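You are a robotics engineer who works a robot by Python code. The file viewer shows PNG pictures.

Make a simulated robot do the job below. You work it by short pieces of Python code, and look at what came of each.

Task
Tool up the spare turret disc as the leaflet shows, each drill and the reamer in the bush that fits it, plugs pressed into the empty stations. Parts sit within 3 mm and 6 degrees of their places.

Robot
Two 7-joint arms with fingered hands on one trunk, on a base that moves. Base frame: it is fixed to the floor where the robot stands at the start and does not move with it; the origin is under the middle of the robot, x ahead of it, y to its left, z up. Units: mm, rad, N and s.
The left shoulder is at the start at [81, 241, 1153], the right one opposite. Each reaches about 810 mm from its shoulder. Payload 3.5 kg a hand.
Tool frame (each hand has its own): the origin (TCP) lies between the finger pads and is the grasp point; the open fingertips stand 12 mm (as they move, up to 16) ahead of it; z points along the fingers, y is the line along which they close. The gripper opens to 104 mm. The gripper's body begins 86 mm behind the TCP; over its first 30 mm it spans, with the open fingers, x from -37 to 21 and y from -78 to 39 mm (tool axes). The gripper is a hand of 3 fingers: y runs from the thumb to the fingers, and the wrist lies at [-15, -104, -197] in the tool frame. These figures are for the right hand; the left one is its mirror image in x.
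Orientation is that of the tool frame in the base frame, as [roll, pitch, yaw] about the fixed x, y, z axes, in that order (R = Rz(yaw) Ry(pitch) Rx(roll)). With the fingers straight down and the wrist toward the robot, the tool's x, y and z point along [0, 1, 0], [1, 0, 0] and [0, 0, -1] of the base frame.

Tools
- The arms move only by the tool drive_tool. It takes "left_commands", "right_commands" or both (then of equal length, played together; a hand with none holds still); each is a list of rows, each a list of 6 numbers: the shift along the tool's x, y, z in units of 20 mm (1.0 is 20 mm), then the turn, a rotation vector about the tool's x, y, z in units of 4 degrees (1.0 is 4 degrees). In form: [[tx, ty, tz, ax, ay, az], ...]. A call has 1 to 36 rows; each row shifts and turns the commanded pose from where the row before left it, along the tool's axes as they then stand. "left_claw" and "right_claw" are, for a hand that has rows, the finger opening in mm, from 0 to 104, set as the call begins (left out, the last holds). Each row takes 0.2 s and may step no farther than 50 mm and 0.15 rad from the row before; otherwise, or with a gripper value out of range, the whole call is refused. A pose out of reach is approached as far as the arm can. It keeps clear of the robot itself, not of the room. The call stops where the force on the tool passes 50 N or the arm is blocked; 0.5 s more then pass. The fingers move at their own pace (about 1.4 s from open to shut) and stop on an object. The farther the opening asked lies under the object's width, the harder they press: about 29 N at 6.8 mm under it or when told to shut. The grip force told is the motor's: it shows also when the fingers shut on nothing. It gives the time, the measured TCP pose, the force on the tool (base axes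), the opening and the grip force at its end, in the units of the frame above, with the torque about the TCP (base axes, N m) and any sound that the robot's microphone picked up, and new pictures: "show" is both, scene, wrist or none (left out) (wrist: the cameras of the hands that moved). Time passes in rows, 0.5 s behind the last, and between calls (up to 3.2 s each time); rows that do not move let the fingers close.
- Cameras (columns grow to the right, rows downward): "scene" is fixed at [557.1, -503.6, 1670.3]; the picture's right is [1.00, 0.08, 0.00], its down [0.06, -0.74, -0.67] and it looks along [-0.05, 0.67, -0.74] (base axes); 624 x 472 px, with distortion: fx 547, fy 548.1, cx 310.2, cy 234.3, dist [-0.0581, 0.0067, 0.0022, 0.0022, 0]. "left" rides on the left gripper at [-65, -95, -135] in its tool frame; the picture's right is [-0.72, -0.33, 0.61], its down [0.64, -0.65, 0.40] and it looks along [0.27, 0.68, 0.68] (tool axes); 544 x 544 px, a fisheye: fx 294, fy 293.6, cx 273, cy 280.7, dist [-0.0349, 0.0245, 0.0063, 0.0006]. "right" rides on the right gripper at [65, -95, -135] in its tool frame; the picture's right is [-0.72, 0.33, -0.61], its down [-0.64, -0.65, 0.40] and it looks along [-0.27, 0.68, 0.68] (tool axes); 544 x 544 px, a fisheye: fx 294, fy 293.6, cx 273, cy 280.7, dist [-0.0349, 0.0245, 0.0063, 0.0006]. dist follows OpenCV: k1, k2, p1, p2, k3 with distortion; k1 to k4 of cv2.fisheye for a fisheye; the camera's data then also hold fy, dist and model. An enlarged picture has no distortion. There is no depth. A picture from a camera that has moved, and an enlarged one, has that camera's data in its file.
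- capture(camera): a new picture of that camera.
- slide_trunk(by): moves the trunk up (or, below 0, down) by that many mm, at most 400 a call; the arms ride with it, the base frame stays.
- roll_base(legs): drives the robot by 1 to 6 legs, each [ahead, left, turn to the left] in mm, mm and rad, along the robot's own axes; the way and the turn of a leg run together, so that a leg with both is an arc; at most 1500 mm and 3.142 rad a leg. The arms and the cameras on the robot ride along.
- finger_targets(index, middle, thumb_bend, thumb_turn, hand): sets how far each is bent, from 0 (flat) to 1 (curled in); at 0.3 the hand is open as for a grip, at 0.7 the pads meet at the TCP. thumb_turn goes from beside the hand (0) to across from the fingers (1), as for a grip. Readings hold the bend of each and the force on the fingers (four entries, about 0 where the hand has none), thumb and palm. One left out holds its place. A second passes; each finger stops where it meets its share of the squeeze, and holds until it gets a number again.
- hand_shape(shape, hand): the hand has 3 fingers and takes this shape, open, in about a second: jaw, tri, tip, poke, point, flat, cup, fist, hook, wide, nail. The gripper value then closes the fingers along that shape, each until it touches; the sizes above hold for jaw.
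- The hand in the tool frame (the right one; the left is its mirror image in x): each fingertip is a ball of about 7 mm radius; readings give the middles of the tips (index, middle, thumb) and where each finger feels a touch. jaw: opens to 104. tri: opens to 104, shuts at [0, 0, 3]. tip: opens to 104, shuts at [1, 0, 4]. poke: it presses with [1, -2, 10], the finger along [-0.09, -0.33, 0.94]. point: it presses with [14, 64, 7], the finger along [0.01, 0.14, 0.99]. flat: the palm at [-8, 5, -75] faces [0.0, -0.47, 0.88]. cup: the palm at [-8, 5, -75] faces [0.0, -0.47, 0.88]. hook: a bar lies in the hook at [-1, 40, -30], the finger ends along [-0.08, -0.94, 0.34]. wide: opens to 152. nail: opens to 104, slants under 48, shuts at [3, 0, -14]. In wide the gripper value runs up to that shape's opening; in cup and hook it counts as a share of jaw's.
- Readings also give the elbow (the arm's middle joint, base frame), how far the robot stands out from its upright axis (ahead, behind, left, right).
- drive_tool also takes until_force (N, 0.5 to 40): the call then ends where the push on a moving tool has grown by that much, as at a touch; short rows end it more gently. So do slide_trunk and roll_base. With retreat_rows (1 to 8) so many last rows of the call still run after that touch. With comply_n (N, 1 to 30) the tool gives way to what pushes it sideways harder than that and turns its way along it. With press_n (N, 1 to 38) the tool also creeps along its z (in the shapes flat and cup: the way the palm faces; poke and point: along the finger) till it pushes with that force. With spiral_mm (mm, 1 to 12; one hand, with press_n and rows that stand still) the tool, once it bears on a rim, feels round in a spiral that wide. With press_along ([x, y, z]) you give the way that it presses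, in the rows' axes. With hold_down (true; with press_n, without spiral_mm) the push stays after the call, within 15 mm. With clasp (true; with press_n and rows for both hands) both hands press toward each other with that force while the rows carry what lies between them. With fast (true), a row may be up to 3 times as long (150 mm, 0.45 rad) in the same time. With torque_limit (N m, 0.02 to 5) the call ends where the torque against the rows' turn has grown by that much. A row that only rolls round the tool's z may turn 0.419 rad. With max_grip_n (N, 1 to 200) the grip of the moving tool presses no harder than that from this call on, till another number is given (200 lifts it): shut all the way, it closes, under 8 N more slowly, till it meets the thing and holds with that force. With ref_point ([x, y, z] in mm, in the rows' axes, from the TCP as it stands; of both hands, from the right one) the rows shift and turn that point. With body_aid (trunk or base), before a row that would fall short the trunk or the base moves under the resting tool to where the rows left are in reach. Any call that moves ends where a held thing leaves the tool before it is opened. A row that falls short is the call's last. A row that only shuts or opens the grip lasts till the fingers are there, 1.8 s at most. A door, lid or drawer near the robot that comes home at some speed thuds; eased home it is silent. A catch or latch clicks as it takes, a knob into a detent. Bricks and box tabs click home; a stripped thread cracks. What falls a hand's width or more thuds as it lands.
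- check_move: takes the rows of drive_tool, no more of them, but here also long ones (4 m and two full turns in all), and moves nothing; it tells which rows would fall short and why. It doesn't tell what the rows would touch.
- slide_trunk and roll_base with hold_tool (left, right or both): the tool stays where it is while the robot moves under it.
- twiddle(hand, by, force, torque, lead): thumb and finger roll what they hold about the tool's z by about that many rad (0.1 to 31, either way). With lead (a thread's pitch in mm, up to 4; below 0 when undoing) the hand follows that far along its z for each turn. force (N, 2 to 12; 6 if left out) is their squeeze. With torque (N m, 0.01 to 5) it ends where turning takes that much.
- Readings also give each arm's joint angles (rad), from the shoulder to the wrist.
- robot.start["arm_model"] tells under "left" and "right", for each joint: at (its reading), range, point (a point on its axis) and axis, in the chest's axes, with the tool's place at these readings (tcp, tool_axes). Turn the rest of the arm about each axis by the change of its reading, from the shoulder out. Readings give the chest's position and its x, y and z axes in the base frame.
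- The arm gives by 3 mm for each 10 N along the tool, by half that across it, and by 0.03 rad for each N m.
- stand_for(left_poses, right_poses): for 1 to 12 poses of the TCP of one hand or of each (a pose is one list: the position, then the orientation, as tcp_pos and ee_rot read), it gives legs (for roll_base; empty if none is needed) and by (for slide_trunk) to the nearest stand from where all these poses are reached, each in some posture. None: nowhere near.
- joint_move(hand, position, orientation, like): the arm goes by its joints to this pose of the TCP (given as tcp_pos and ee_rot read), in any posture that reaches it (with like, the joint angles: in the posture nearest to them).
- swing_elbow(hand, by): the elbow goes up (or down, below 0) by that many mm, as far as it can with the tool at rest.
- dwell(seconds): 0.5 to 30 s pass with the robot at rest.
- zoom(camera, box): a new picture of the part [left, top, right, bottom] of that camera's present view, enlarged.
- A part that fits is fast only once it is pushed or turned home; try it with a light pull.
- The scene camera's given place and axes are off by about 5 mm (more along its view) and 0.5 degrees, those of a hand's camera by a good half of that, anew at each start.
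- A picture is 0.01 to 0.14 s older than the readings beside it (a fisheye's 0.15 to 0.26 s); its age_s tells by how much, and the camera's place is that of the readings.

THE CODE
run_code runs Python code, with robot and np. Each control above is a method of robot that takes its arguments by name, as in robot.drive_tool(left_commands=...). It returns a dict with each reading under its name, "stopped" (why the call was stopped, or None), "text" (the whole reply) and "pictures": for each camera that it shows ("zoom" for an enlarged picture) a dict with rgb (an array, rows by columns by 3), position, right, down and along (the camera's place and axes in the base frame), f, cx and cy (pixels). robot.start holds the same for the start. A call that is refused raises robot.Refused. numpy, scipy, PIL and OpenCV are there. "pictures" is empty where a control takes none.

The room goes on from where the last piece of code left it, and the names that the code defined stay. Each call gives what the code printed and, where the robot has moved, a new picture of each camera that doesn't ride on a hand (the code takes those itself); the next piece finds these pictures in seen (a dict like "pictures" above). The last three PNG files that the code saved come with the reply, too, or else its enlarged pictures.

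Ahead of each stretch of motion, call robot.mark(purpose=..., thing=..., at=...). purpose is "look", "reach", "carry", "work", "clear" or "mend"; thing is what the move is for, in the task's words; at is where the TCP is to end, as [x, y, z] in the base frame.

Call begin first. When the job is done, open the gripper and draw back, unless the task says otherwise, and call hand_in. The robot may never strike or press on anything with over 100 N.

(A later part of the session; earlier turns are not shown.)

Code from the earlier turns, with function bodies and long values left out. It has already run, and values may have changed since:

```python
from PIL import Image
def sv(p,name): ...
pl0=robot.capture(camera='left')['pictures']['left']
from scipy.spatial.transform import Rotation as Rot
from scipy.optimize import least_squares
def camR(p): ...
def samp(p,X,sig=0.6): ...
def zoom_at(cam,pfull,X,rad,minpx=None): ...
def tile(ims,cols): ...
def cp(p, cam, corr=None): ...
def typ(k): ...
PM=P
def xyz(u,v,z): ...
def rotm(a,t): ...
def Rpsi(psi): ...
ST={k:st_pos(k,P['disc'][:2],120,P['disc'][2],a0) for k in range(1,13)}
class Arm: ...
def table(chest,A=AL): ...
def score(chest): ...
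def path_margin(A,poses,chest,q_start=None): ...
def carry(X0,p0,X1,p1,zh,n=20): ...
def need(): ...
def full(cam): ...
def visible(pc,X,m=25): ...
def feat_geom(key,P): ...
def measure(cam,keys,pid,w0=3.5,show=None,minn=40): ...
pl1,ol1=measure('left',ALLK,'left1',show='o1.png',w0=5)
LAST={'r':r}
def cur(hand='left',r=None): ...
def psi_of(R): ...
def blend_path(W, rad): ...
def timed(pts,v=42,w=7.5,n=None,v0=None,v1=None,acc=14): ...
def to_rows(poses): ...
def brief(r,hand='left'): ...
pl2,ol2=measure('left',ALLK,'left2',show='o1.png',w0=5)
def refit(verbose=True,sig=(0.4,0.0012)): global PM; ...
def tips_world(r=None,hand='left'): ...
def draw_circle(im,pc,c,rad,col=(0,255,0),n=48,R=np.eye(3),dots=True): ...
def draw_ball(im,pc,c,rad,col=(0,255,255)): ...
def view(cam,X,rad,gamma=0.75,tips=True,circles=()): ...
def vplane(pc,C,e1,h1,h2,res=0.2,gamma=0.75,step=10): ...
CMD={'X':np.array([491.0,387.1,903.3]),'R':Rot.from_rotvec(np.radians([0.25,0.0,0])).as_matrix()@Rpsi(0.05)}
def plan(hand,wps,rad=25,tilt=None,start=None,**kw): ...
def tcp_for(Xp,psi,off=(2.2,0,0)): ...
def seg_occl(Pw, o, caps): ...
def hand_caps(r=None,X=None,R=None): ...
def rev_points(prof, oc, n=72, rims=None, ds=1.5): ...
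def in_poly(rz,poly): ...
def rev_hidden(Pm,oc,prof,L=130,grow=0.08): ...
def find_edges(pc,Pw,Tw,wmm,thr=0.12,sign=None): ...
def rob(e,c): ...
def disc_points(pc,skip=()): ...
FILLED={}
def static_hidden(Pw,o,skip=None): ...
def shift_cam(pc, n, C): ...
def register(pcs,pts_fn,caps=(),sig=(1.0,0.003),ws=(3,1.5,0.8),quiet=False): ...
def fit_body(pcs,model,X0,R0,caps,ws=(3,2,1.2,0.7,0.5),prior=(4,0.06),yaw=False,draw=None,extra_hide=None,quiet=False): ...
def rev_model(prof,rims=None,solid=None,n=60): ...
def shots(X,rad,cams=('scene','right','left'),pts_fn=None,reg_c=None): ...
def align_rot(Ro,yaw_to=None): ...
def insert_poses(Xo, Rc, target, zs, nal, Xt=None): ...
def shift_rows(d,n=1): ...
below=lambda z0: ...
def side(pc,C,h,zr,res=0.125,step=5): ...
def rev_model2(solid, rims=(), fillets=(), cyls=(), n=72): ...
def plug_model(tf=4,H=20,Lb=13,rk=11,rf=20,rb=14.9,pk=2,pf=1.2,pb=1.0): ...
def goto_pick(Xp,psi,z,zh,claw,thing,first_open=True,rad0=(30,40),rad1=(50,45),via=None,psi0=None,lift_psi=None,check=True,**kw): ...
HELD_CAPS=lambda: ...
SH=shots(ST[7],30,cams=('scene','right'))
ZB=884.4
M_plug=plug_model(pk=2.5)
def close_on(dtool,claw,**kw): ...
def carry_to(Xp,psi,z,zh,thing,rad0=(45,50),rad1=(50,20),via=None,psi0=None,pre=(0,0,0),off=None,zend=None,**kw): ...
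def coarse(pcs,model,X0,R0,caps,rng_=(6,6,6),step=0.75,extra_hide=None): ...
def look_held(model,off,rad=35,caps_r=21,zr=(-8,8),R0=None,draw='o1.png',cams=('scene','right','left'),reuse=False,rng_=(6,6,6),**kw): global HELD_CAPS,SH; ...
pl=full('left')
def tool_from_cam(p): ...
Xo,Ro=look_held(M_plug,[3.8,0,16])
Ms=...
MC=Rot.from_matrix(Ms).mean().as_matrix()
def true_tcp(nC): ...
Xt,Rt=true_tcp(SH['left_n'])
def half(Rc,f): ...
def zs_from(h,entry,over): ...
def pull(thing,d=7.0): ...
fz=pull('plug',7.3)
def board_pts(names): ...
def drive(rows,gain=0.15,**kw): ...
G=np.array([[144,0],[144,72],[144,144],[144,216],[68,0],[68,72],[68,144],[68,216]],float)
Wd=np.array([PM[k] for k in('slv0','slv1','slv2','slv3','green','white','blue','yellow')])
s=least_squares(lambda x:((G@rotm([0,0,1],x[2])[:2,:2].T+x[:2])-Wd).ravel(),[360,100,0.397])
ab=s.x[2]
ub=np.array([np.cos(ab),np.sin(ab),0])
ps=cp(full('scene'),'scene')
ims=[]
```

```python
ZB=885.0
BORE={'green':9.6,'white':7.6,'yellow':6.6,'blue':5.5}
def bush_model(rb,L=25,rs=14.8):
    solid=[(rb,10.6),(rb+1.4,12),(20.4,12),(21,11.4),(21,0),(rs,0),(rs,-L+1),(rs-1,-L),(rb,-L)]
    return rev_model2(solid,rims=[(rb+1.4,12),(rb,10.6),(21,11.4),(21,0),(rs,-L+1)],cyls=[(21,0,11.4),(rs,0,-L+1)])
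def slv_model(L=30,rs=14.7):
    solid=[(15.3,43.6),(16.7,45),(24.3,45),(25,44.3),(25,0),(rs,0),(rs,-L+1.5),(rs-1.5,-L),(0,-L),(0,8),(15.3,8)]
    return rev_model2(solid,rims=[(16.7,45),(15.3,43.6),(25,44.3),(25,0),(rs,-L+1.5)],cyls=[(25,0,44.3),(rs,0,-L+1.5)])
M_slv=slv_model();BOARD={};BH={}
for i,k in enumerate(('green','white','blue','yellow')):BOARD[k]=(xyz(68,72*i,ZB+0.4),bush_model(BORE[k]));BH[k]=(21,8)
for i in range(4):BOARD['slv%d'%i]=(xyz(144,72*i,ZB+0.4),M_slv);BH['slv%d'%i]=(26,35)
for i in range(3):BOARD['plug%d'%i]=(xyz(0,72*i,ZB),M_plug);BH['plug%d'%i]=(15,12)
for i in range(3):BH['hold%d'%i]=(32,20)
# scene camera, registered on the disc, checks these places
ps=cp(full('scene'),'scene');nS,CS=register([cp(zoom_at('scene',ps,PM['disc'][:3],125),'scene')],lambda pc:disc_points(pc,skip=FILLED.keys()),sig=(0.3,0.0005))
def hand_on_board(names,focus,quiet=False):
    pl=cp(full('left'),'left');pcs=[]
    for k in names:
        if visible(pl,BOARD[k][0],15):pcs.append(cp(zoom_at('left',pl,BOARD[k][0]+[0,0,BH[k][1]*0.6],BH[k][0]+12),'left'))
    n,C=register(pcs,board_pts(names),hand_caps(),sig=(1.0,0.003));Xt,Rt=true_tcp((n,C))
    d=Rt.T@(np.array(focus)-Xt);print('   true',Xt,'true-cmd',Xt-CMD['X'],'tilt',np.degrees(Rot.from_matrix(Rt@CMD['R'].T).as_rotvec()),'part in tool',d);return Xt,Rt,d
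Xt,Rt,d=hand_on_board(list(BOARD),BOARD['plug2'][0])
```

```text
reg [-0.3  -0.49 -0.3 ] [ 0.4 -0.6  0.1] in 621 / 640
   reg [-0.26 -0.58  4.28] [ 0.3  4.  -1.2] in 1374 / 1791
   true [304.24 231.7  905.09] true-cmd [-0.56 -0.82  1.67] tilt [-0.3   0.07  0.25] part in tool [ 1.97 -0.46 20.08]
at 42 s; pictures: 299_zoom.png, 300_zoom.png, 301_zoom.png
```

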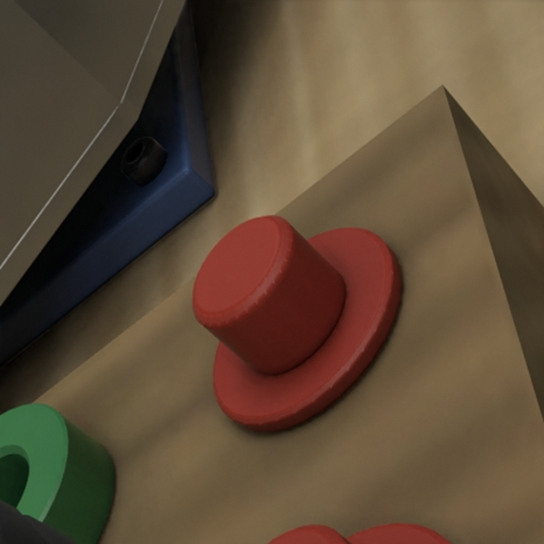

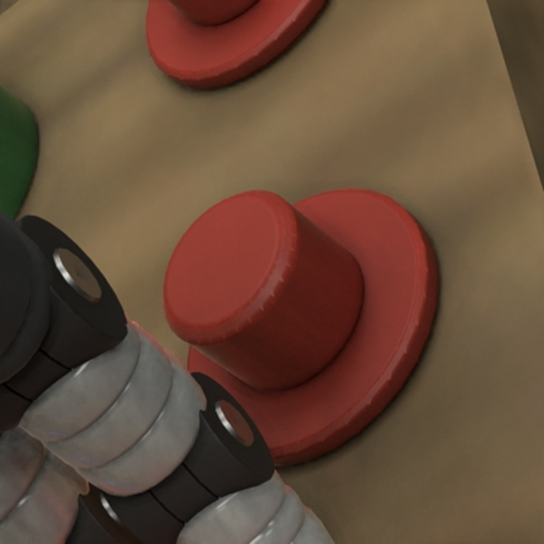

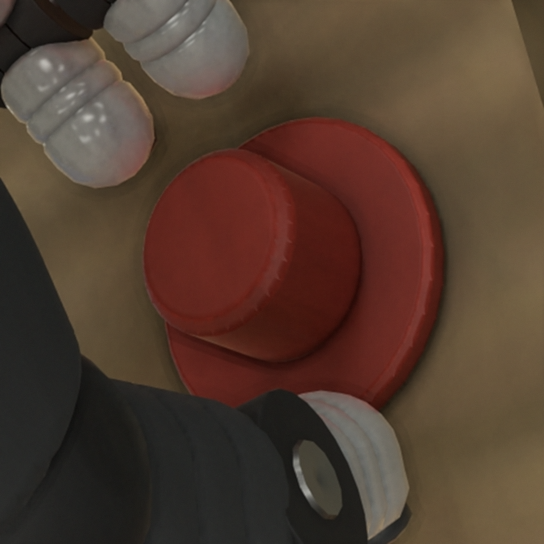

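```python
def sync(Xt,Rt,g=0.8):
    CMD['X']=CMD['X']+g*(Xt-CMD['X']);CMD['R']=Rot.from_rotvec(0.5*Rot.from_matrix(Rt@CMD['R'].T).as_rotvec()).as_matrix()@CMD['R']
sync(Xt,Rt)
r=close_on(d-[2.0,-1.5,18.8],11);BOARD.pop('plug2')
if r['left_grip_force']>10 and r['left_finger_gap']>11:
    r=carry_to(ST[4],-45,964,(985,985),'plug',rad0=(60,50),zend=940)
    Xo,Ro=look_held(M_plug,[2,-1,17.3]);print(ST[4]-Xo)
    Xt,Rt=true_tcp(SH['left_n']);print('true-cmd',Xt-CMD['X'],'part in tool',Rt.T@(Xo-Xt))
```

```text
read-cmd [ 0.03  0.17 -1.88] [ 0.13 -0.19  0.08]
t 43.0 stop: None | X [305.  231.2 901.6] psi -51.7 tilt [-0.05 -0.18] | F [-0.2, -0.5, 0.5] T [-0.01, 0.01, 0.01] | gap 16.4 grip 20.8
   tips [[-5.8, 15.0, 4.1], [11.2, 14.9, 4.3], [-0.3, -17.0, 3.4]] ff [1.6, 0.7, 0.0, 0.0, 1.9, 0.1] q [-0.867, 0.195, 0.92, 1.873, 1.449, -1.36, -1.599] chest z 1365.2
   > left_touch: [[-4.5, 10.0, 4.5], [6.9, 9.8, 4.0], [0.7, -11.4, 2.7]]
   > left joints allow a turn about the tool's z of: [3.491, -0.873]
18 every row is in reach
   read-cmd [-1.42  0.55  1.1 ] [ 0.47 -0.26  0.09]
t 47.2 stop: None | X [ 645.9 -178.9  965.1] psi -44.9 tilt [ 0.47 -0.26] | F [-0.2, -0.4, 0.7] T [0.0, -0.01, 0.02] | gap 14.1 grip 10.1
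   tips [[-7.1, 14.3, 4.6], [11.3, 15.0, 3.7], [0.0, -15.3, 3.2]] ff [5.5, 5.0, 0.0, 0.1, 8.3, 0.1] q [0.386, 0.23, -0.422, 1.691, 0.424, -1.271, -0.108] chest z 1365.4
   > left_touch: [[-4.0, 9.5, 3.6], [8.2, 10.4, 4.0], [2.1, -9.9, 3.4]]
   > left joints allow a turn about the tool's z of: [1.745, -0.873]
   reg [-0.3  -0.22 -0.17] [ 0.1 -0.6  0.1] in 492 / 528
   reg [ 0.31  0.66 -0.36] [0.8 0.  0.1] in 442 / 597
   reg [ 0.22 -2.15 -1.05] [ 6.5  0.8 -1.4] in 369 / 424
   fit [ 648.32 -176.48  948.55] axis lean(deg) [-0.15 -1.07]  [(50, 64), (83, 109), (84, 92)]
   in tool [ 3.27  0.05 16.58]
[ -0.65  -1.2  -27.11]
true-cmd [-0.1  -0.2  -0.69] part in tool [ 2.97 -1.18 14.96]
at 47 s; pictures: scene, o1.png
```

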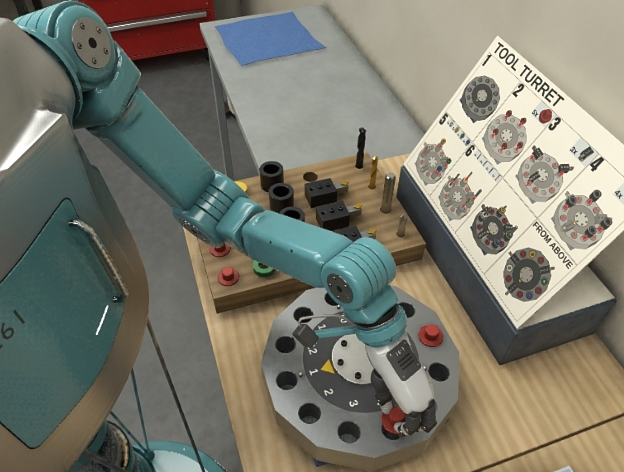

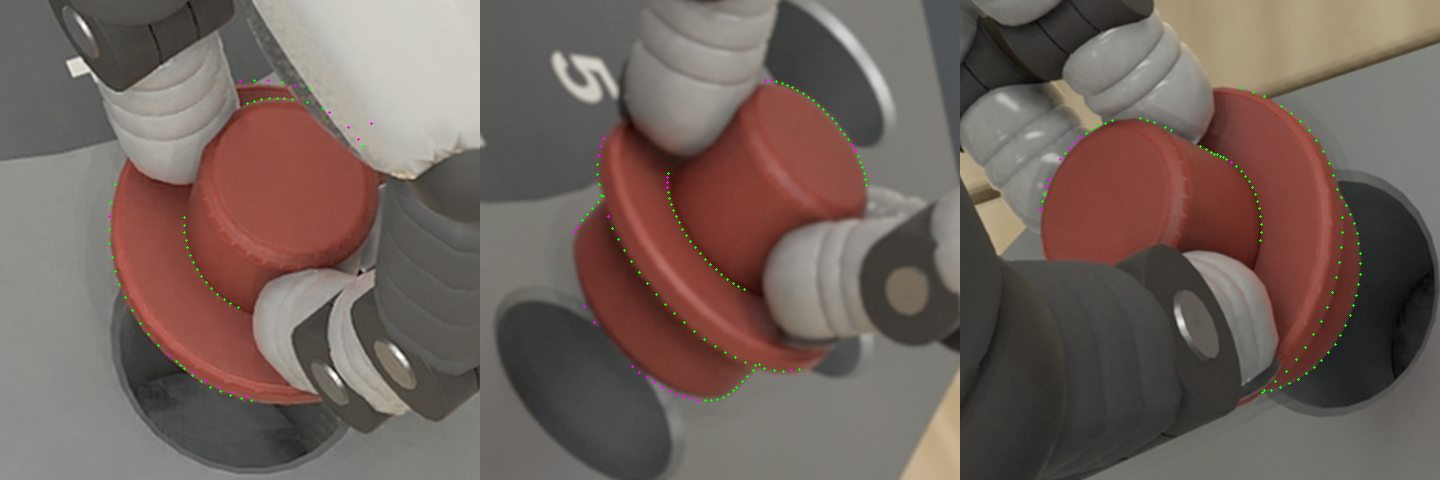

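```python
def press_plug(k,Xo,Ro):
    robot.mark(purpose='work',thing='plug',at=[float(x) for x in CMD['X']+ST[k]-Xo])
    ps=insert_poses(Xo,half(align_rot(Ro),0.5),ST[k],zs_from(Xo[2]-ST[k][2],13,4.5),3,Xt=Xt)
    r=drive(to_rows(ps),until_force=20,gain=0)
    if 'snap' not in r['text'] or r['stopped']:return False
    return pull('plug',7.5)<-1.5
sync(Xt,Rt);ok=press_plug(4,Xo,Ro);print(ok)
if ok:
    FILLED[4]=[(ST[4]+[0,0,2],ST[4]+[0,0,10],21)];GOFF=np.array([2.2,-1.3,0])
    r=goto_pick(BOARD['plug1'][0],-60,903.5,(985,975),40,'plug')
    Xt,Rt,d=hand_on_board(list(BOARD),BOARD['plug1'][0]);sv(full('left'),'o1.png')
```

```text
read-cmd [0.01 0.69 5.77] [ 0.19 -0.38  0.04]
t 49.5 stop: None | X [ 646.4 -179.9  937.8] psi -44.9 tilt [-0.02 -0.43] | F [-3.0, 1.9, 11.7] T [0.1, 0.1, -0.01] | gap 15.2 grip 17.6
   tips [[-6.6, 13.2, 2.9], [11.3, 15.0, 3.7], [0.0, -15.3, 3.2]] ff [9.7, 7.3, 0.0, 0.0, 21.8, 0.1] q [0.36, 0.223, -0.429, 1.618, 0.421, -1.171, -0.136] chest z 1365.4
   > left_touch: [[-3.6, 8.2, 3.5], [7.8, 11.1, 4.7], [-0.3, -13.4, 6.4]]
   > left joints allow a turn about the tool's z of: [1.571, -0.873]
   > heard: snap
   read-cmd [-0.09  0.59 -1.33] [-0.01 -0.26  0.04]
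t 50.9 stop: None | X [ 646.3 -180.   938.2] psi -44.9 tilt [-0.23 -0.31] | F [-0.4, 0.0, -1.5] T [0.02, 0.02, -0.03] | gap 15.8 grip 12.3
   tips [[-6.2, 14.9, 2.7], [11.3, 15.0, 3.7], [0.0, -15.3, 3.2]] ff [6.8, 5.7, 0.0, 0.0, 10.7, 0.0] q [0.36, 0.223, -0.429, 1.625, 0.422, -1.178, -0.133] chest z 1365.1
   > left_mean force: [-0.7, 0.27, -1.23]
   > left_touch: [[-4.5, 10.0, 2.8], [8.6, 10.1, 3.3], [0.2, -9.5, 3.1]]
   > right_mean force: [-0.3, -0.15, -0.16]
   > left joints allow a turn about the tool's z of: [1.571, -0.873]
False
at 51 s; pictures: scene
```

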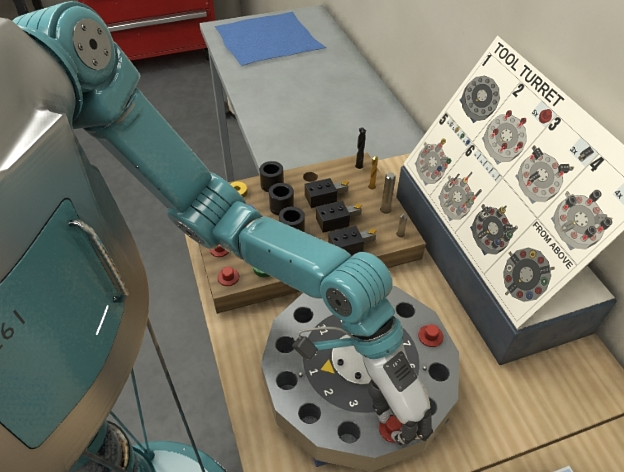

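```python
def press_plug(k,Xo,Ro):
    robot.mark(purpose='work',thing='plug',at=[float(x) for x in CMD['X']+ST[k]-Xo])
    ps=insert_poses(Xo,half(align_rot(Ro),0.5),ST[k],zs_from(Xo[2]-ST[k][2],13,4.5),3,Xt=Xt)
    r=drive(to_rows(ps),until_force=20,gain=0)
    if 'snap' not in r['text'] or r['stopped']:return False
    return pull('plug',9)<-1.0
def seat(k,model,z0=0,cams=('scene','right'),draw=None,**kw):
    keep=FILLED.pop(k,None);X0=ST[k]+[0,0,z0];SHs=shots(X0+[0,0,8],35,cams=cams)
    Xo,Ro=fit_body([SHs[c] for c in cams],model,X0,kw.pop('R0',np.eye(3)),hand_caps(),ws=(2,1.2,0.7,0.5),draw=draw,extra_hide=below(X0[2]-0.2),**kw);print('   seat',k,Xo-X0)
    if keep is not None:FILLED[k]=keep
    return Xo,Ro
FILLED[4]=[(ST[4]+[0,0,2],ST[4]+[0,0,10],21)];GOFF=np.array([2.2,-1.3,0])
r=goto_pick(BOARD['plug1'][0],-60,903.5,(985,975),40,'plug')
Xt,Rt,d=hand_on_board(list(BOARD),BOARD['plug1'][0]);sv(full('left'),'o1.png')
seat(4,M_plug,draw='o2.png');seat(9,M_plug)
```

```text
18 every row is in reach
   read-cmd [ 0.29  2.58 -2.  ] [ 0.01 -0.19  0.14]
t 55.9 stop: None | X [332.3 167.1 901.5] psi -59.9 tilt [ 0.01 -0.19] | F [0.0, -0.4, -0.3] T [-0.03, -0.01, -0.01] | gap 39.2 grip 0.0
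   tips [[-6.4, 25.4, 4.6], [11.8, 27.5, 4.2], [-0.8, -27.8, 3.6]] ff [0.0, 0.1, 0.0, 0.0, 0.0, 0.0] q [-0.874, 0.243, 0.721, 2.026, 1.356, -1.279, -1.494] chest z 1366.5
   > left joints allow a turn about the tool's z of: [3.316, -0.873]
   reg [-1.08 -0.84  1.01] [ 1.9  3.2 -0.5] in 1004 / 1311
   true [331.49 166.11 901.76] true-cmd [-0.56  1.2  -1.44] tilt [-0.14  0.07  0.06] part in tool [ 1.89  0.31 16.75]
   reg [-0.41 -0.31 -0.36] [ 0.3 -0.7  0. ] in 710 / 745
   reg [ 0.27  0.61 -0.2 ] [0.5 0.  0.2] in 595 / 806
   fit [ 647.75 -177.79  921.26] axis lean(deg) [0.2  0.23]  [(169, 169), (134, 149)]
   seat 4 [ 0.08 -0.11 -0.18]
   reg [-0.12 -0.77 -0.32] [ 0.7 -0.4  0.3] in 740 / 786
   reg [ 0.23  0.36 -0.21] [ 1.3  1.2 -0.6] in 652 / 871
   fit [616.69  51.81 921.31] axis lean(deg) [0.09 0.17]  [(153, 157), (123, 148)]
   seat 9 [ 0.1  -0.24 -0.13]
at 56 s; pictures: scene, o1.png, o2.png
```

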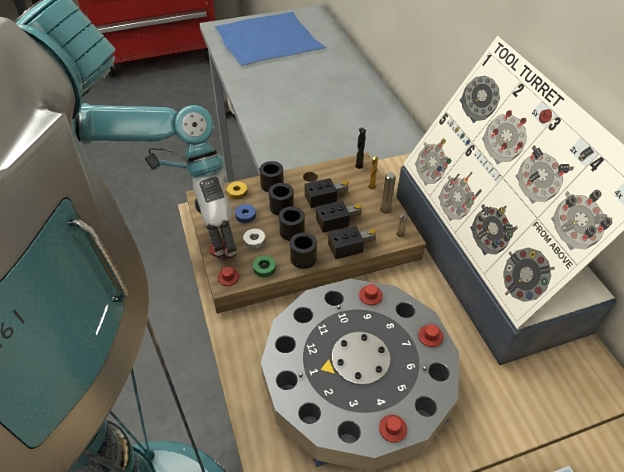

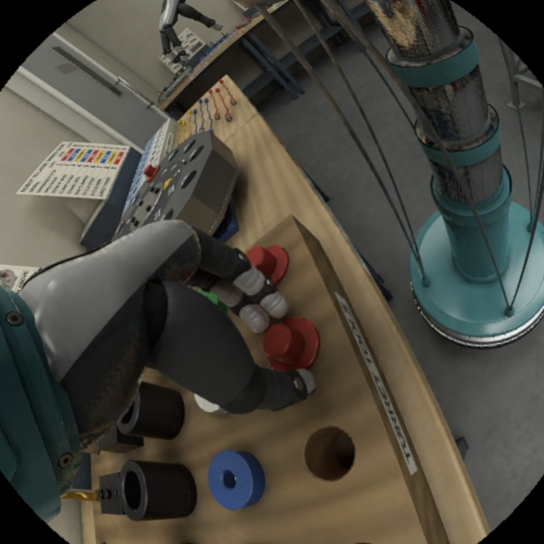

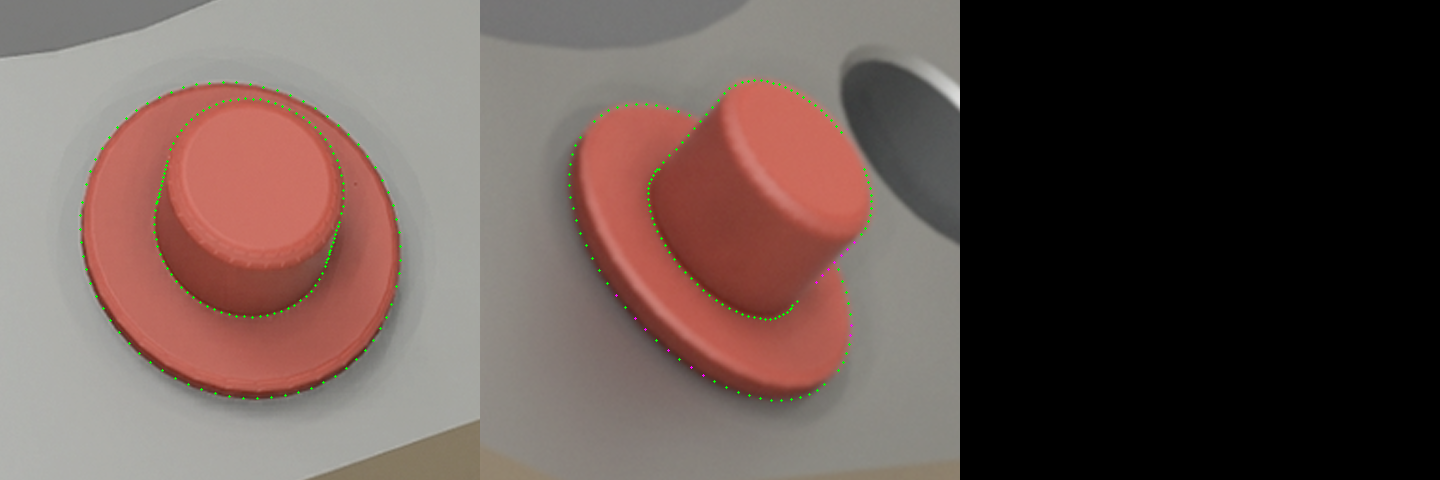

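```python
sync(Xt,Rt)
r=close_on(d-[2.2,-1.2,18.2],10);BOARD.pop('plug1')
if r['left_grip_force']>10 and r['left_finger_gap']>11:
    r=carry_to(ST[2],-55,962,(980,980),'plug',rad0=(55,50),zend=938,off=(3,-1.2,0))
    Xo,Ro=look_held(M_plug,[3,-1,16]);print(ST[2]-Xo)
    Xt,Rt=true_tcp(SH['left_n']);print('true-cmd',Xt-CMD['X'],'part in tool',Rt.T@(Xo-Xt))
```

```text
read-cmd [ 0.81  1.39 -1.09] [ 0.08 -0.2   0.08]
t 56.8 stop: None | X [332.9 165.8 902.4] psi -59.9 tilt [ 0.01 -0.19] | F [0.2, -0.3, -0.5] T [-0.02, 0.0, 0.0] | gap 15.8 grip 15.6
   tips [[-7.3, 13.8, 4.2], [11.3, 13.8, 3.8], [-0.2, -15.9, 2.8]] ff [5.6, 1.7, 0.1, 0.1, 7.6, 0.0] q [-0.876, 0.241, 0.719, 2.035, 1.353, -1.279, -1.485] chest z 1366.5
   > left_touch: [[-4.1, 8.6, 4.2], [7.9, 9.3, 2.9], [-0.2, -11.2, 3.0]]
   > left joints allow a turn about the tool's z of: [3.316, -0.873]
14 every row is in reach
   read-cmd [ 1.13 -1.65  0.1 ] [-0.39  0.   -0.11]
t 60.2 stop: None | X [ 528.  -166.8  962.1] psi -55.1 tilt [-0.39  0.  ] | F [0.4, -0.3, -0.3] T [-0.01, 0.0, -0.01] | gap 14.7 grip 20.5
   tips [[-5.3, 11.1, 4.7], [11.3, 13.8, 3.8], [0.5, -14.5, 1.5]] ff [16.0, 9.0, 0.0, 0.0, 17.6, 0.0] q [0.047, 0.244, -0.367, 2.087, 0.422, -1.368, -0.248] chest z 1365.4
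   > left_touch: [[-3.1, 9.4, 4.6], [9.2, 9.8, 2.5], [0.3, -10.1, 1.6]]
   > left joints allow a turn about the tool's z of: [3.665, -0.524]
   reg [-0.24 -0.28 -0.12] [ 0.2 -0.4 -0.1] in 479 / 506
   reg [ 0.51  0.69 -0.1 ] [ 0.4  2.  -0.5] in 513 / 636
   reg [ 0.15 -1.24 -0.88] [ 3.6 -1.  -1.1] in 304 / 328
   fit [ 531.03 -162.69  946.34] axis lean(deg) [-0.89 -1.85]  [(40, 40), (70, 89), (68, 78)]
   in tool [ 4.9  -1.72 15.73]
[ -2.39   0.24 -24.9 ]
true-cmd [ 0.86 -2.18 -0.99] part in tool [ 5.38 -2.26 14.67]
at 60 s; pictures: scene, o1.png
```

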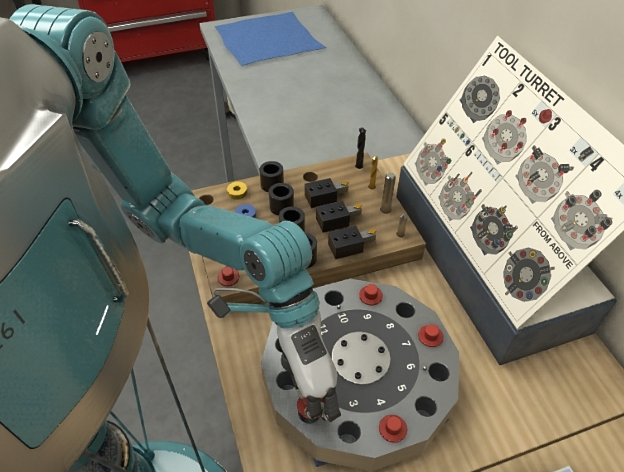

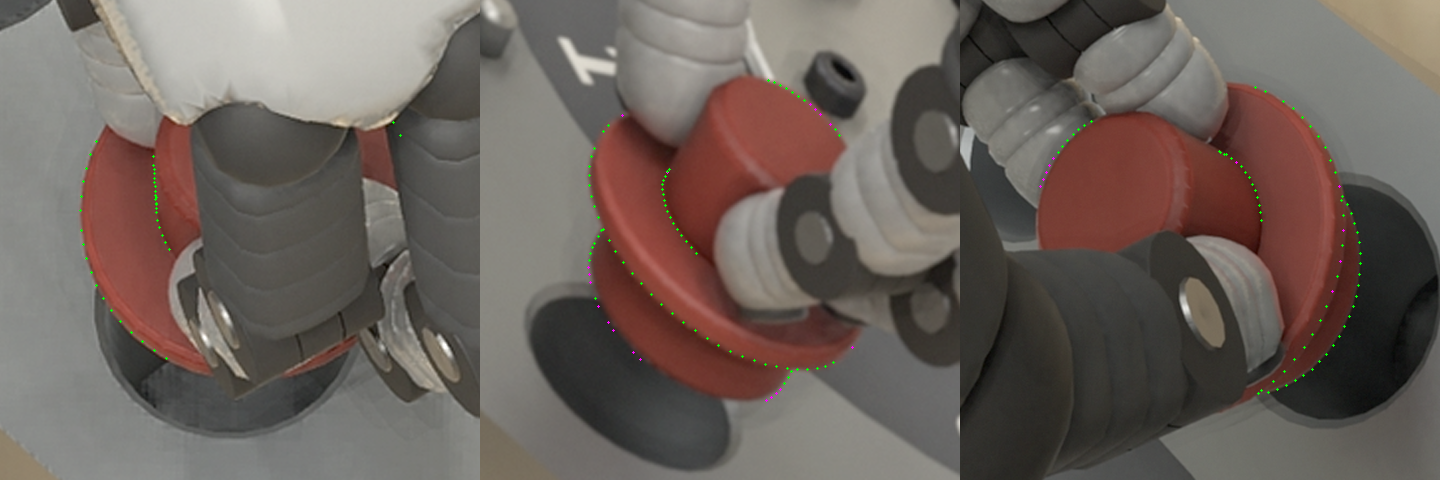

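```python
sync(Xt,Rt);Rb_=Rot.from_rotvec([-0.015,0.005,0]).as_matrix()
ok=press_plug(2,Xo,Rb_@Ro);print(ok)
if ok:
    FILLED[2]=[(ST[2]+[0,0,2],ST[2]+[0,0,10],21)]
    r=goto_pick(BOARD['plug0'][0],-67,904,(975,970),40,'plug')
    Xt,Rt,d=hand_on_board(list(BOARD),BOARD['plug0'][0]);sv(full('left'),'o1.png')
    seat(2,M_plug,draw='o2.png')
```

```text
read-cmd [0.68 1.27 6.02] [-0.15 -0.25  0.02]
t 62.6 stop: None | X [ 526.1 -165.5  937.9] psi -55.0 tilt [-0.76  0.03] | F [0.3, -0.4, 7.5] T [-0.06, 0.0, -0.03] | gap 14.7 grip 20.3
   tips [[-4.9, 10.9, 4.1], [11.3, 13.8, 3.8], [0.5, -14.5, 1.5]] ff [18.1, 9.3, 0.0, 0.0, 19.9, 0.0] q [0.012, 0.251, -0.368, 2.025, 0.428, -1.272, -0.279] chest z 1365.5
   > left_touch: [[-3.3, 8.9, 4.1], [8.7, 9.8, 3.5], [1.5, -11.2, 3.5]]
   > left joints allow a turn about the tool's z of: [3.665, -0.524]
   > heard: snap
   read-cmd [0.08 2.07 1.12] [0.06 0.04 0.02]
t 63.8 stop: None | X [ 525.5 -164.7  942. ] psi -55.0 tilt [-0.54  0.32] | F [0.9, 0.6, 0.6] T [0.0, 0.0, -0.02] | gap 14.1 grip 18.9
   tips [[-4.5, 12.2, 4.3], [11.3, 13.8, 3.8], [0.5, -14.5, 1.5]] ff [13.0, 8.1, 0.0, 0.0, 16.2, 0.0] q [0.019, 0.251, -0.37, 2.04, 0.426, -1.297, -0.269] chest z 1365.4
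   > left_mean force: [1.12, -1.68, -2.52]
   > left_touch: [[-2.9, 9.2, 3.8], [9.5, 10.2, 3.2], [0.8, -10.1, 1.9]]
   > right_mean force: [-0.02, 0.0, 0.02]
   > left joints allow a turn about the tool's z of: [3.665, -0.524]
   > heard: pop
True
14 every row is in reach
   read-cmd [0.86 1.73 1.2 ] [-0.13 -0.37 -0.08]
t 68.0 stop: None | X [360.4 100.  905.2] psi -67.1 tilt [-0.13 -0.37] | F [-0.3, 0.2, -0.2] T [-0.02, 0.0, 0.01] | gap 39.9 grip 0.2
   tips [[-6.4, 26.8, 4.1], [11.2, 26.4, 4.3], [0.7, -28.0, 3.1]] ff [0.0, 0.0, 0.0, 0.0, 0.0, 0.0] q [-0.925, 0.497, 0.428, 2.154, 1.292, -1.025, -1.262] chest z 1364.5
   > left joints allow a turn about the tool's z of: [4.014, -1.047]
   reg [-0.83 -0.65  3.09] [-1.7  5.6  1. ] in 875 / 1139
   true [358.95  98.7  906.42] true-cmd [-0.72  0.17  2.24] tilt [-0.35  0.03 -0.01] part in tool [ 2.62 -0.8  21.41]
   reg [-0.3  -0.28 -0.18] [ 0.2 -0.5 -0.1] in 681 / 709
   reg [0.28 0.55 0.23] [ 0.4  1.2 -0.7] in 580 / 761
   fit [ 528.62 -162.37  922.48] axis lean(deg) [0.18 0.58]  [(166, 168), (137, 150)]
   seat 2 [-0.02  0.08  1.05]
at 68 s; pictures: scene, o1.png, o2.png
```

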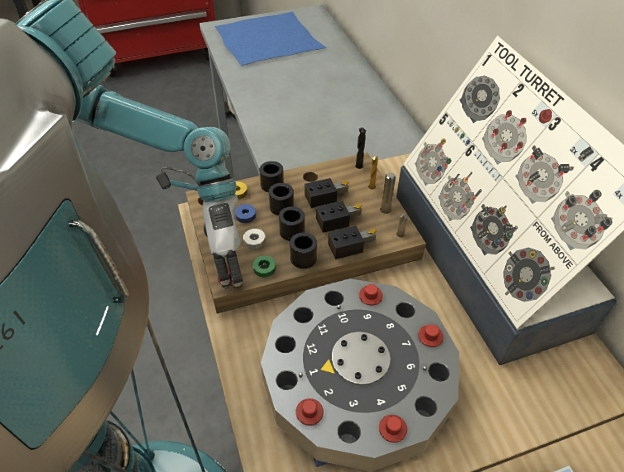

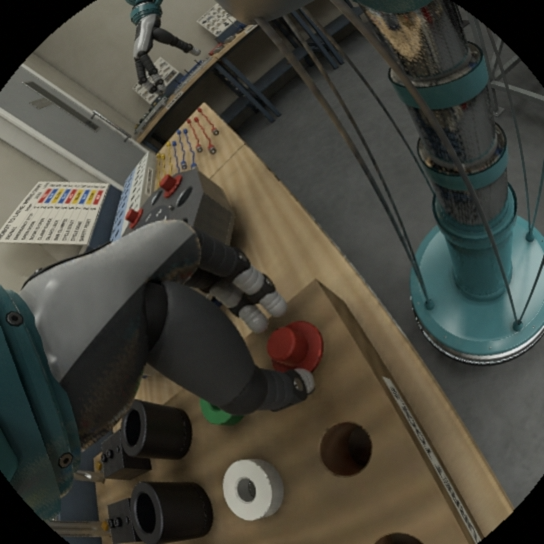

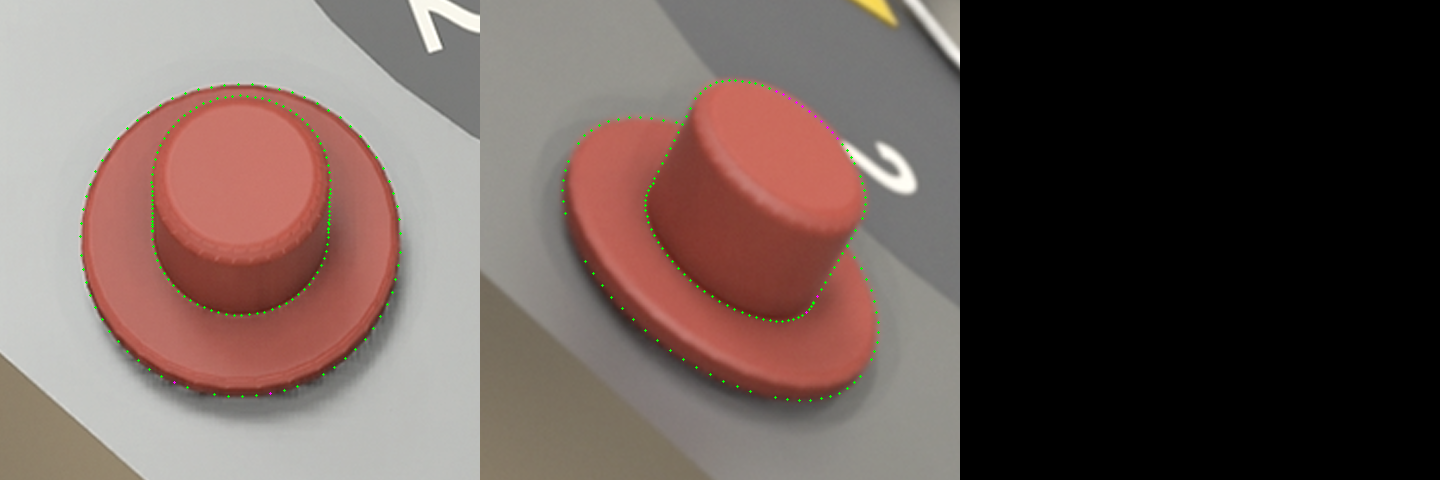

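```python
def pull(thing,F=2.2,kk=1.85):
    f0=LAST['r']['left_mean force'][2] if 'left_mean force' in LAST['r'] else LAST['r']['left_ft_force'][2];d=(f0+F)/kk
    robot.mark(purpose='work',thing=thing,at=[float(x) for x in CMD['X']+[0,0,d]])
    r=drive(shift_rows([0,0,d],3)+[[0]*6]*2,gain=0);print('pull',d,r['left_mean force'])
    return r['left_mean force'][2]<-0.8 and 'pop' not in r['text']
def press_plug(k,Xo,Ro):
    robot.mark(purpose='work',thing='plug',at=[float(x) for x in CMD['X']+ST[k]-Xo])
    ps=insert_poses(Xo,half(align_rot(Ro),0.5),ST[k],zs_from(Xo[2]-ST[k][2],13,6),3,Xt=Xt)
    r=drive(to_rows(ps)+[[0]*6]*2,until_force=24,gain=0)
    if 'snap' not in r['text'] or r['stopped']:return False
    return pull('plug')
sync(Xt,Rt)
r=close_on(d-[2.2,-1.2,18.5],10);BOARD.pop('plug0')
if r['left_grip_force']>10 and r['left_finger_gap']>11:
    r=carry_to(ST[12],-67,961,(972,972),'plug',rad0=(45,40),rad1=(40,11),zend=938,off=(3.5,-1.5,0))
    Xo,Ro=look_held(M_plug,[3.5,-1,16]);print(ST[12]-Xo)
    Xt,Rt=true_tcp(SH['left_n']);print('true-cmd',Xt-CMD['X'],'part in tool',Rt.T@(Xo-Xt))
```

```text
read-cmd [ 0.26  1.74 -0.46] [ 0.02 -0.22 -0.01]
t 68.9 stop: None | X [359.9 100.2 902.6] psi -67.0 tilt [-0.18 -0.26] | F [0.6, -0.2, -0.6] T [0.02, 0.02, -0.02] | gap 18.5 grip 7.4
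   tips [[-6.0, 14.1, 3.8], [10.4, 15.5, 4.0], [0.7, -16.7, 2.5]] ff [2.4, 1.0, 0.0, 0.0, 2.4, 0.0] q [-0.922, 0.496, 0.421, 2.145, 1.288, -1.021, -1.265] chest z 1364.5
   > left_touch: [[-4.0, 10.1, 4.3], [7.7, 9.7, 4.7], [1.3, -10.1, 1.6]]
   > left joints allow a turn about the tool's z of: [4.014, -1.047]
at 69 s; pictures: scene
```

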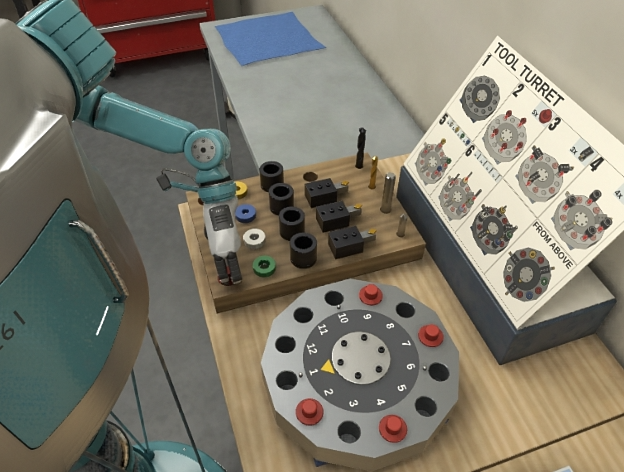

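```python
def close_on(dtool,claw,n0=3,**kw):
    d=CMD['R']@np.array(dtool,float)
    return drive(shift_rows(d)+[[0]*6]*n0,left_claw=claw,gain=0,**kw)
r=carry_to(ST[12],-67,961,(972,972),'plug',rad0=(45,40),rad1=(40,11),zend=938,off=(3.5,-1.5,0))
Xo,Ro=look_held(M_plug,[3.5,-1,16]);print(ST[12]-Xo)
Xt,Rt=true_tcp(SH['left_n']);print('true-cmd',Xt-CMD['X'],'part in tool',Rt.T@(Xo-Xt))
```

```text
10 every row is in reach
   read-cmd [1.92 0.1  0.1 ] [-0.01 -0.07  0.03]
t 71.5 stop: None | X [481.6 -54.4 961.1] psi -67.0 tilt [-0.01 -0.07] | F [0.0, -0.8, 0.2] T [-0.02, 0.02, -0.02] | gap 12.2 grip 8.1
   tips [[-6.7, 12.2, 4.0], [12.1, 12.6, 4.2], [0.3, -15.5, 2.7]] ff [4.9, 3.5, 0.0, 0.1, 8.1, 0.1] q [-0.234, 0.508, -0.072, 2.239, 0.836, -1.318, -0.578] chest z 1364.7
   > left_touch: [[-3.8, 9.1, 4.1], [8.8, 9.0, 3.7], [0.7, -11.7, 3.3]]
   > left joints allow a turn about the tool's z of: [4.189, -1.047]
   reg [-0.13 -0.49  0.  ] [ 0.3 -0.3  0.1] in 567 / 594
   reg [0.17 0.42 0.12] [ 0.6  1.2 -0.6] in 443 / 584
   reg [-2.06 -1.38 -0.39] [ 1.2 -0.8 -3. ] in 250 / 274
   fit [481.53 -51.38 943.42] axis lean(deg) [-1.16 -0.04]  [(35, 47), (70, 81), (103, 103)]
   in tool [ 1.1  -2.81 17.68]
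[  0.79  -0.37 -21.98]
true-cmd [-0.76 -0.12 -1.73] part in tool [ 3.36 -2.06 15.88]
at 71 s; pictures: scene, o1.png
```

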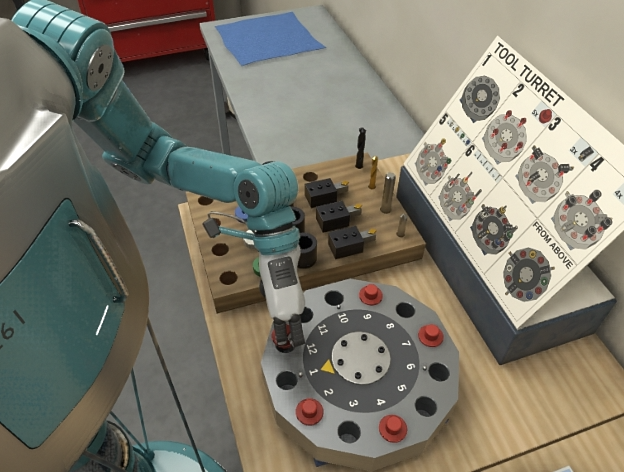

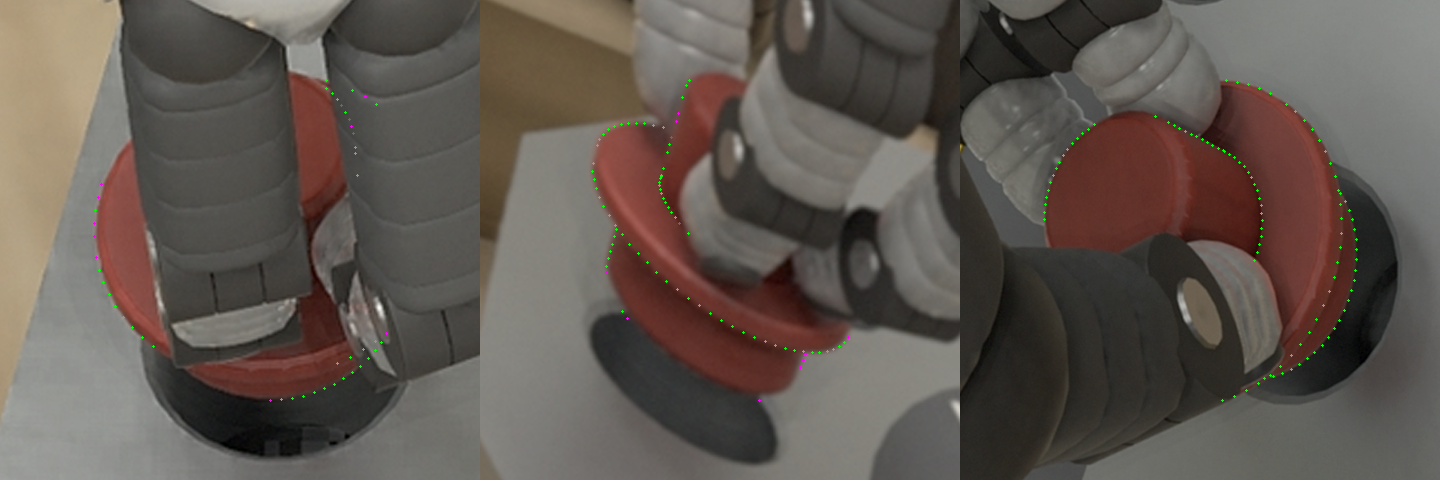

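```python
sync(Xt,Rt)
ok=press_plug(12,Xo,np.eye(3));print(ok)
V=[view(c,ST[12]+[0,0,8],30,tips=False) for c in('scene','right','left')]
Image.fromarray(tile([v[1] for v in V],3)).save('o1.png')
```

```text
read-cmd [1.55 1.15 6.74] [-0.36 -0.28  0.06]
t 74.6 stop: None | X [481.7 -53.8 938.4] psi -67.0 tilt [-0.33 -0.33] | F [-1.8, 0.7, 14.3] T [0.01, 0.09, -0.02] | gap 13.6 grip 15.5
   tips [[-6.7, 11.2, 4.2], [11.6, 12.8, 4.4], [0.3, -15.5, 2.7]] ff [16.2, 7.0, 0.0, 0.0, 20.2, 0.1] q [-0.255, 0.497, -0.089, 2.173, 0.827, -1.243, -0.632] chest z 1365.3
   > left_mean force: [-1.27, 1.35, 14.56]
   > left_touch: [[-5.6, 8.9, 7.1], [9.1, 9.1, 4.6], [1.4, -13.2, 5.3]]
   > right_mean force: [-0.04, 0.0, -0.09]
   > left joints allow a turn about the tool's z of: [4.189, -0.873]
   > heard: snap
   read-cmd [ 0.35  2.75 -2.12] [-0.02 -0.07  0.06]
t 75.8 stop: None | X [480.5 -52.2 938.6] psi -67.0 tilt [ 0.01 -0.12] | F [0.7, -1.0, -7.6] T [-0.04, 0.06, 0.03] | gap 13.2 grip 13.9
   tips [[-5.5, 13.0, 4.1], [11.4, 13.9, 3.9], [-0.4, -14.9, 3.3]] ff [8.2, 5.6, 0.1, 0.0, 10.8, 0.1] q [-0.253, 0.501, -0.091, 2.182, 0.826, -1.253, -0.621] chest z 1365.3
   > left_mean force: [0.46, -1.11, -6.65]
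   > left_touch: [[-3.5, 9.3, 4.3], [9.1, 9.9, 3.5], [0.8, -10.4, 3.3]]
   > right_mean force: [0.07, 0.49, -0.07]
   > left joints allow a turn about the tool's z of: [4.189, -0.873]
pull 9.05945945945946 [0.46, -1.11, -6.65]
True
at 76 s; pictures: scene, o1.png
```

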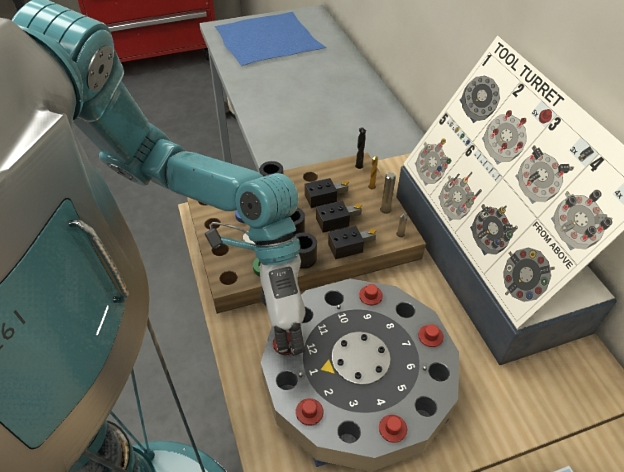

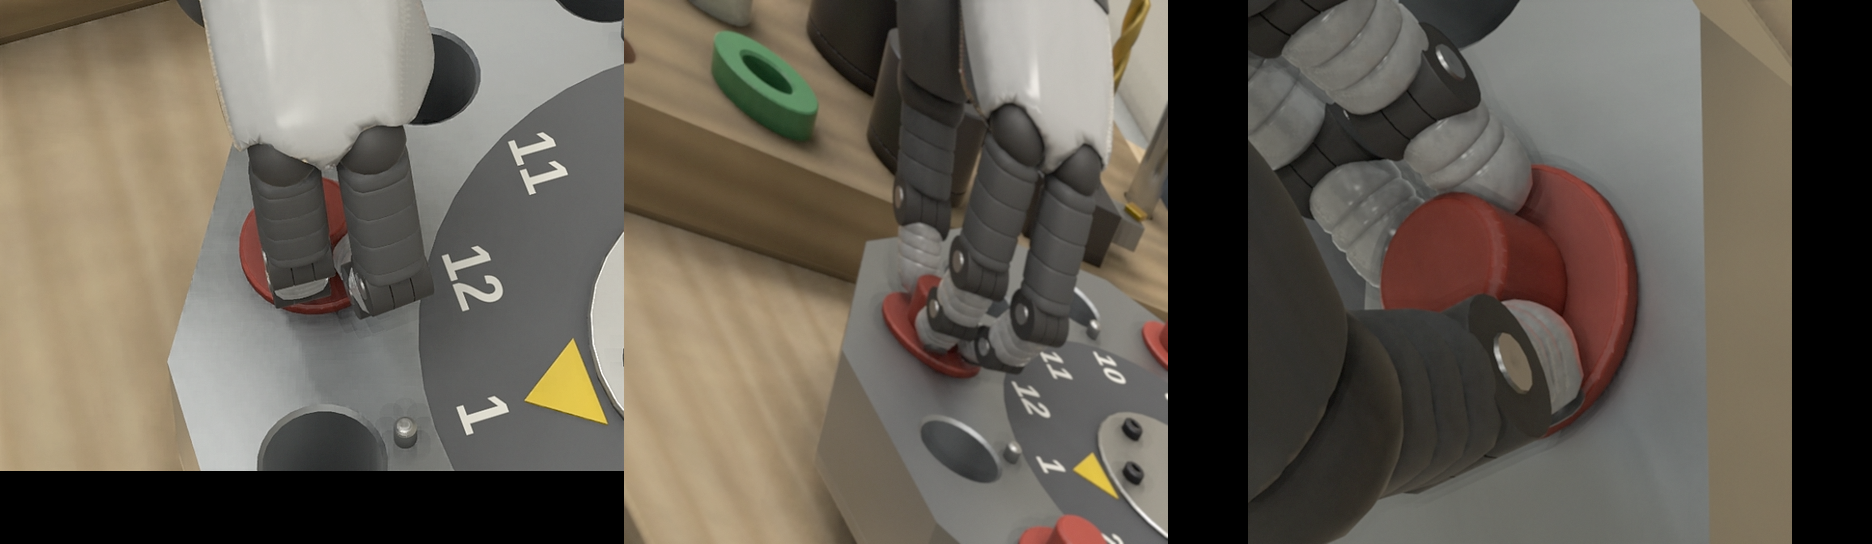

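```python
FILLED[12]=[(ST[12]+[0,0,2],ST[12]+[0,0,10],21)]
CMD['X']=CMD['X']+[0,1.0,0]
T=tcp_for(ST[2]+[0,0,19.5],-60,GOFF);X=CMD['X']
rows=[[0]*6]+to_rows(plan('left',[((X[0],X[1],972),-67),((T[0],T[1],972),-60),(T,-60)],rad=[(22,30),(30,22)]))
robot.mark(purpose='mend',thing='plug',at=[float(t) for t in T])
r=drive(rows,left_claw=40)
seat(12,M_plug,draw='o2.png')
F2=FILLED.pop(2)
Xo,Ro=look_held(M_plug,[2.2,-1.3,18.4],extra_hide=below(ST[2][2]-0.2),rng_=(3,3,3));print(Xo-ST[2])
Xt,Rt=true_tcp(SH['left_n']);d=Rt.T@(Xo-Xt);print('true-cmd',Xt-CMD['X'],'part in tool',d)
```

```text
read-cmd [0.01 0.38 0.16] [0.04 0.22 0.19]
t 79.8 stop: None | X [ 527.4 -164.3  941.1] psi -59.8 tilt [0.04 0.22] | F [-0.2, -0.6, -0.4] T [-0.02, 0.0, 0.01] | gap 39.0 grip 0.0
   tips [[-6.1, 27.0, 4.1], [12.4, 27.2, 3.9], [0.0, -28.7, 3.3]] ff [0.0, 0.0, 0.0, 0.0, 0.0, 0.0] q [0.04, 0.25, -0.356, 2.012, 0.485, -1.316, -0.368] chest z 1365.2
   > left joints allow a turn about the tool's z of: [3.491, -0.524]
   reg [-0.08 -0.45 -0.11] [ 0.3 -0.3  0.1] in 427 / 478
   reg [ 0.58  0.16 -0.03] [ 1.2  1.6 -0.1] in 288 / 418
   fit [482.37 -51.71 921.17] axis lean(deg) [0.01 0.45]  [(79, 91), (111, 135)]
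   seat 12 [ 0.05  0.04 -0.27]
   reg [-0.16 -0.24 -0.09] [ 0.1 -0.3 -0.1] in 438 / 472
   reg [0.27 0.6  0.25] [ 0.4  1.5 -0.9] in 287 / 378
   reg [-1.08 -2.07 -1.54] [3.4 0.2 0. ] in 196 / 216
   fit [ 528.65 -162.17  922.29] axis lean(deg) [-0.01  0.54]  [(34, 38), (107, 128), (102, 122)]
   in tool [ 2.21 -1.16 18.81]
[0.01 0.28 0.85]
true-cmd [ 0.47 -1.14 -2.42] part in tool [ 2.51 -2.66 16.25]
at 80 s; pictures: scene, o2.png, o1.png
```

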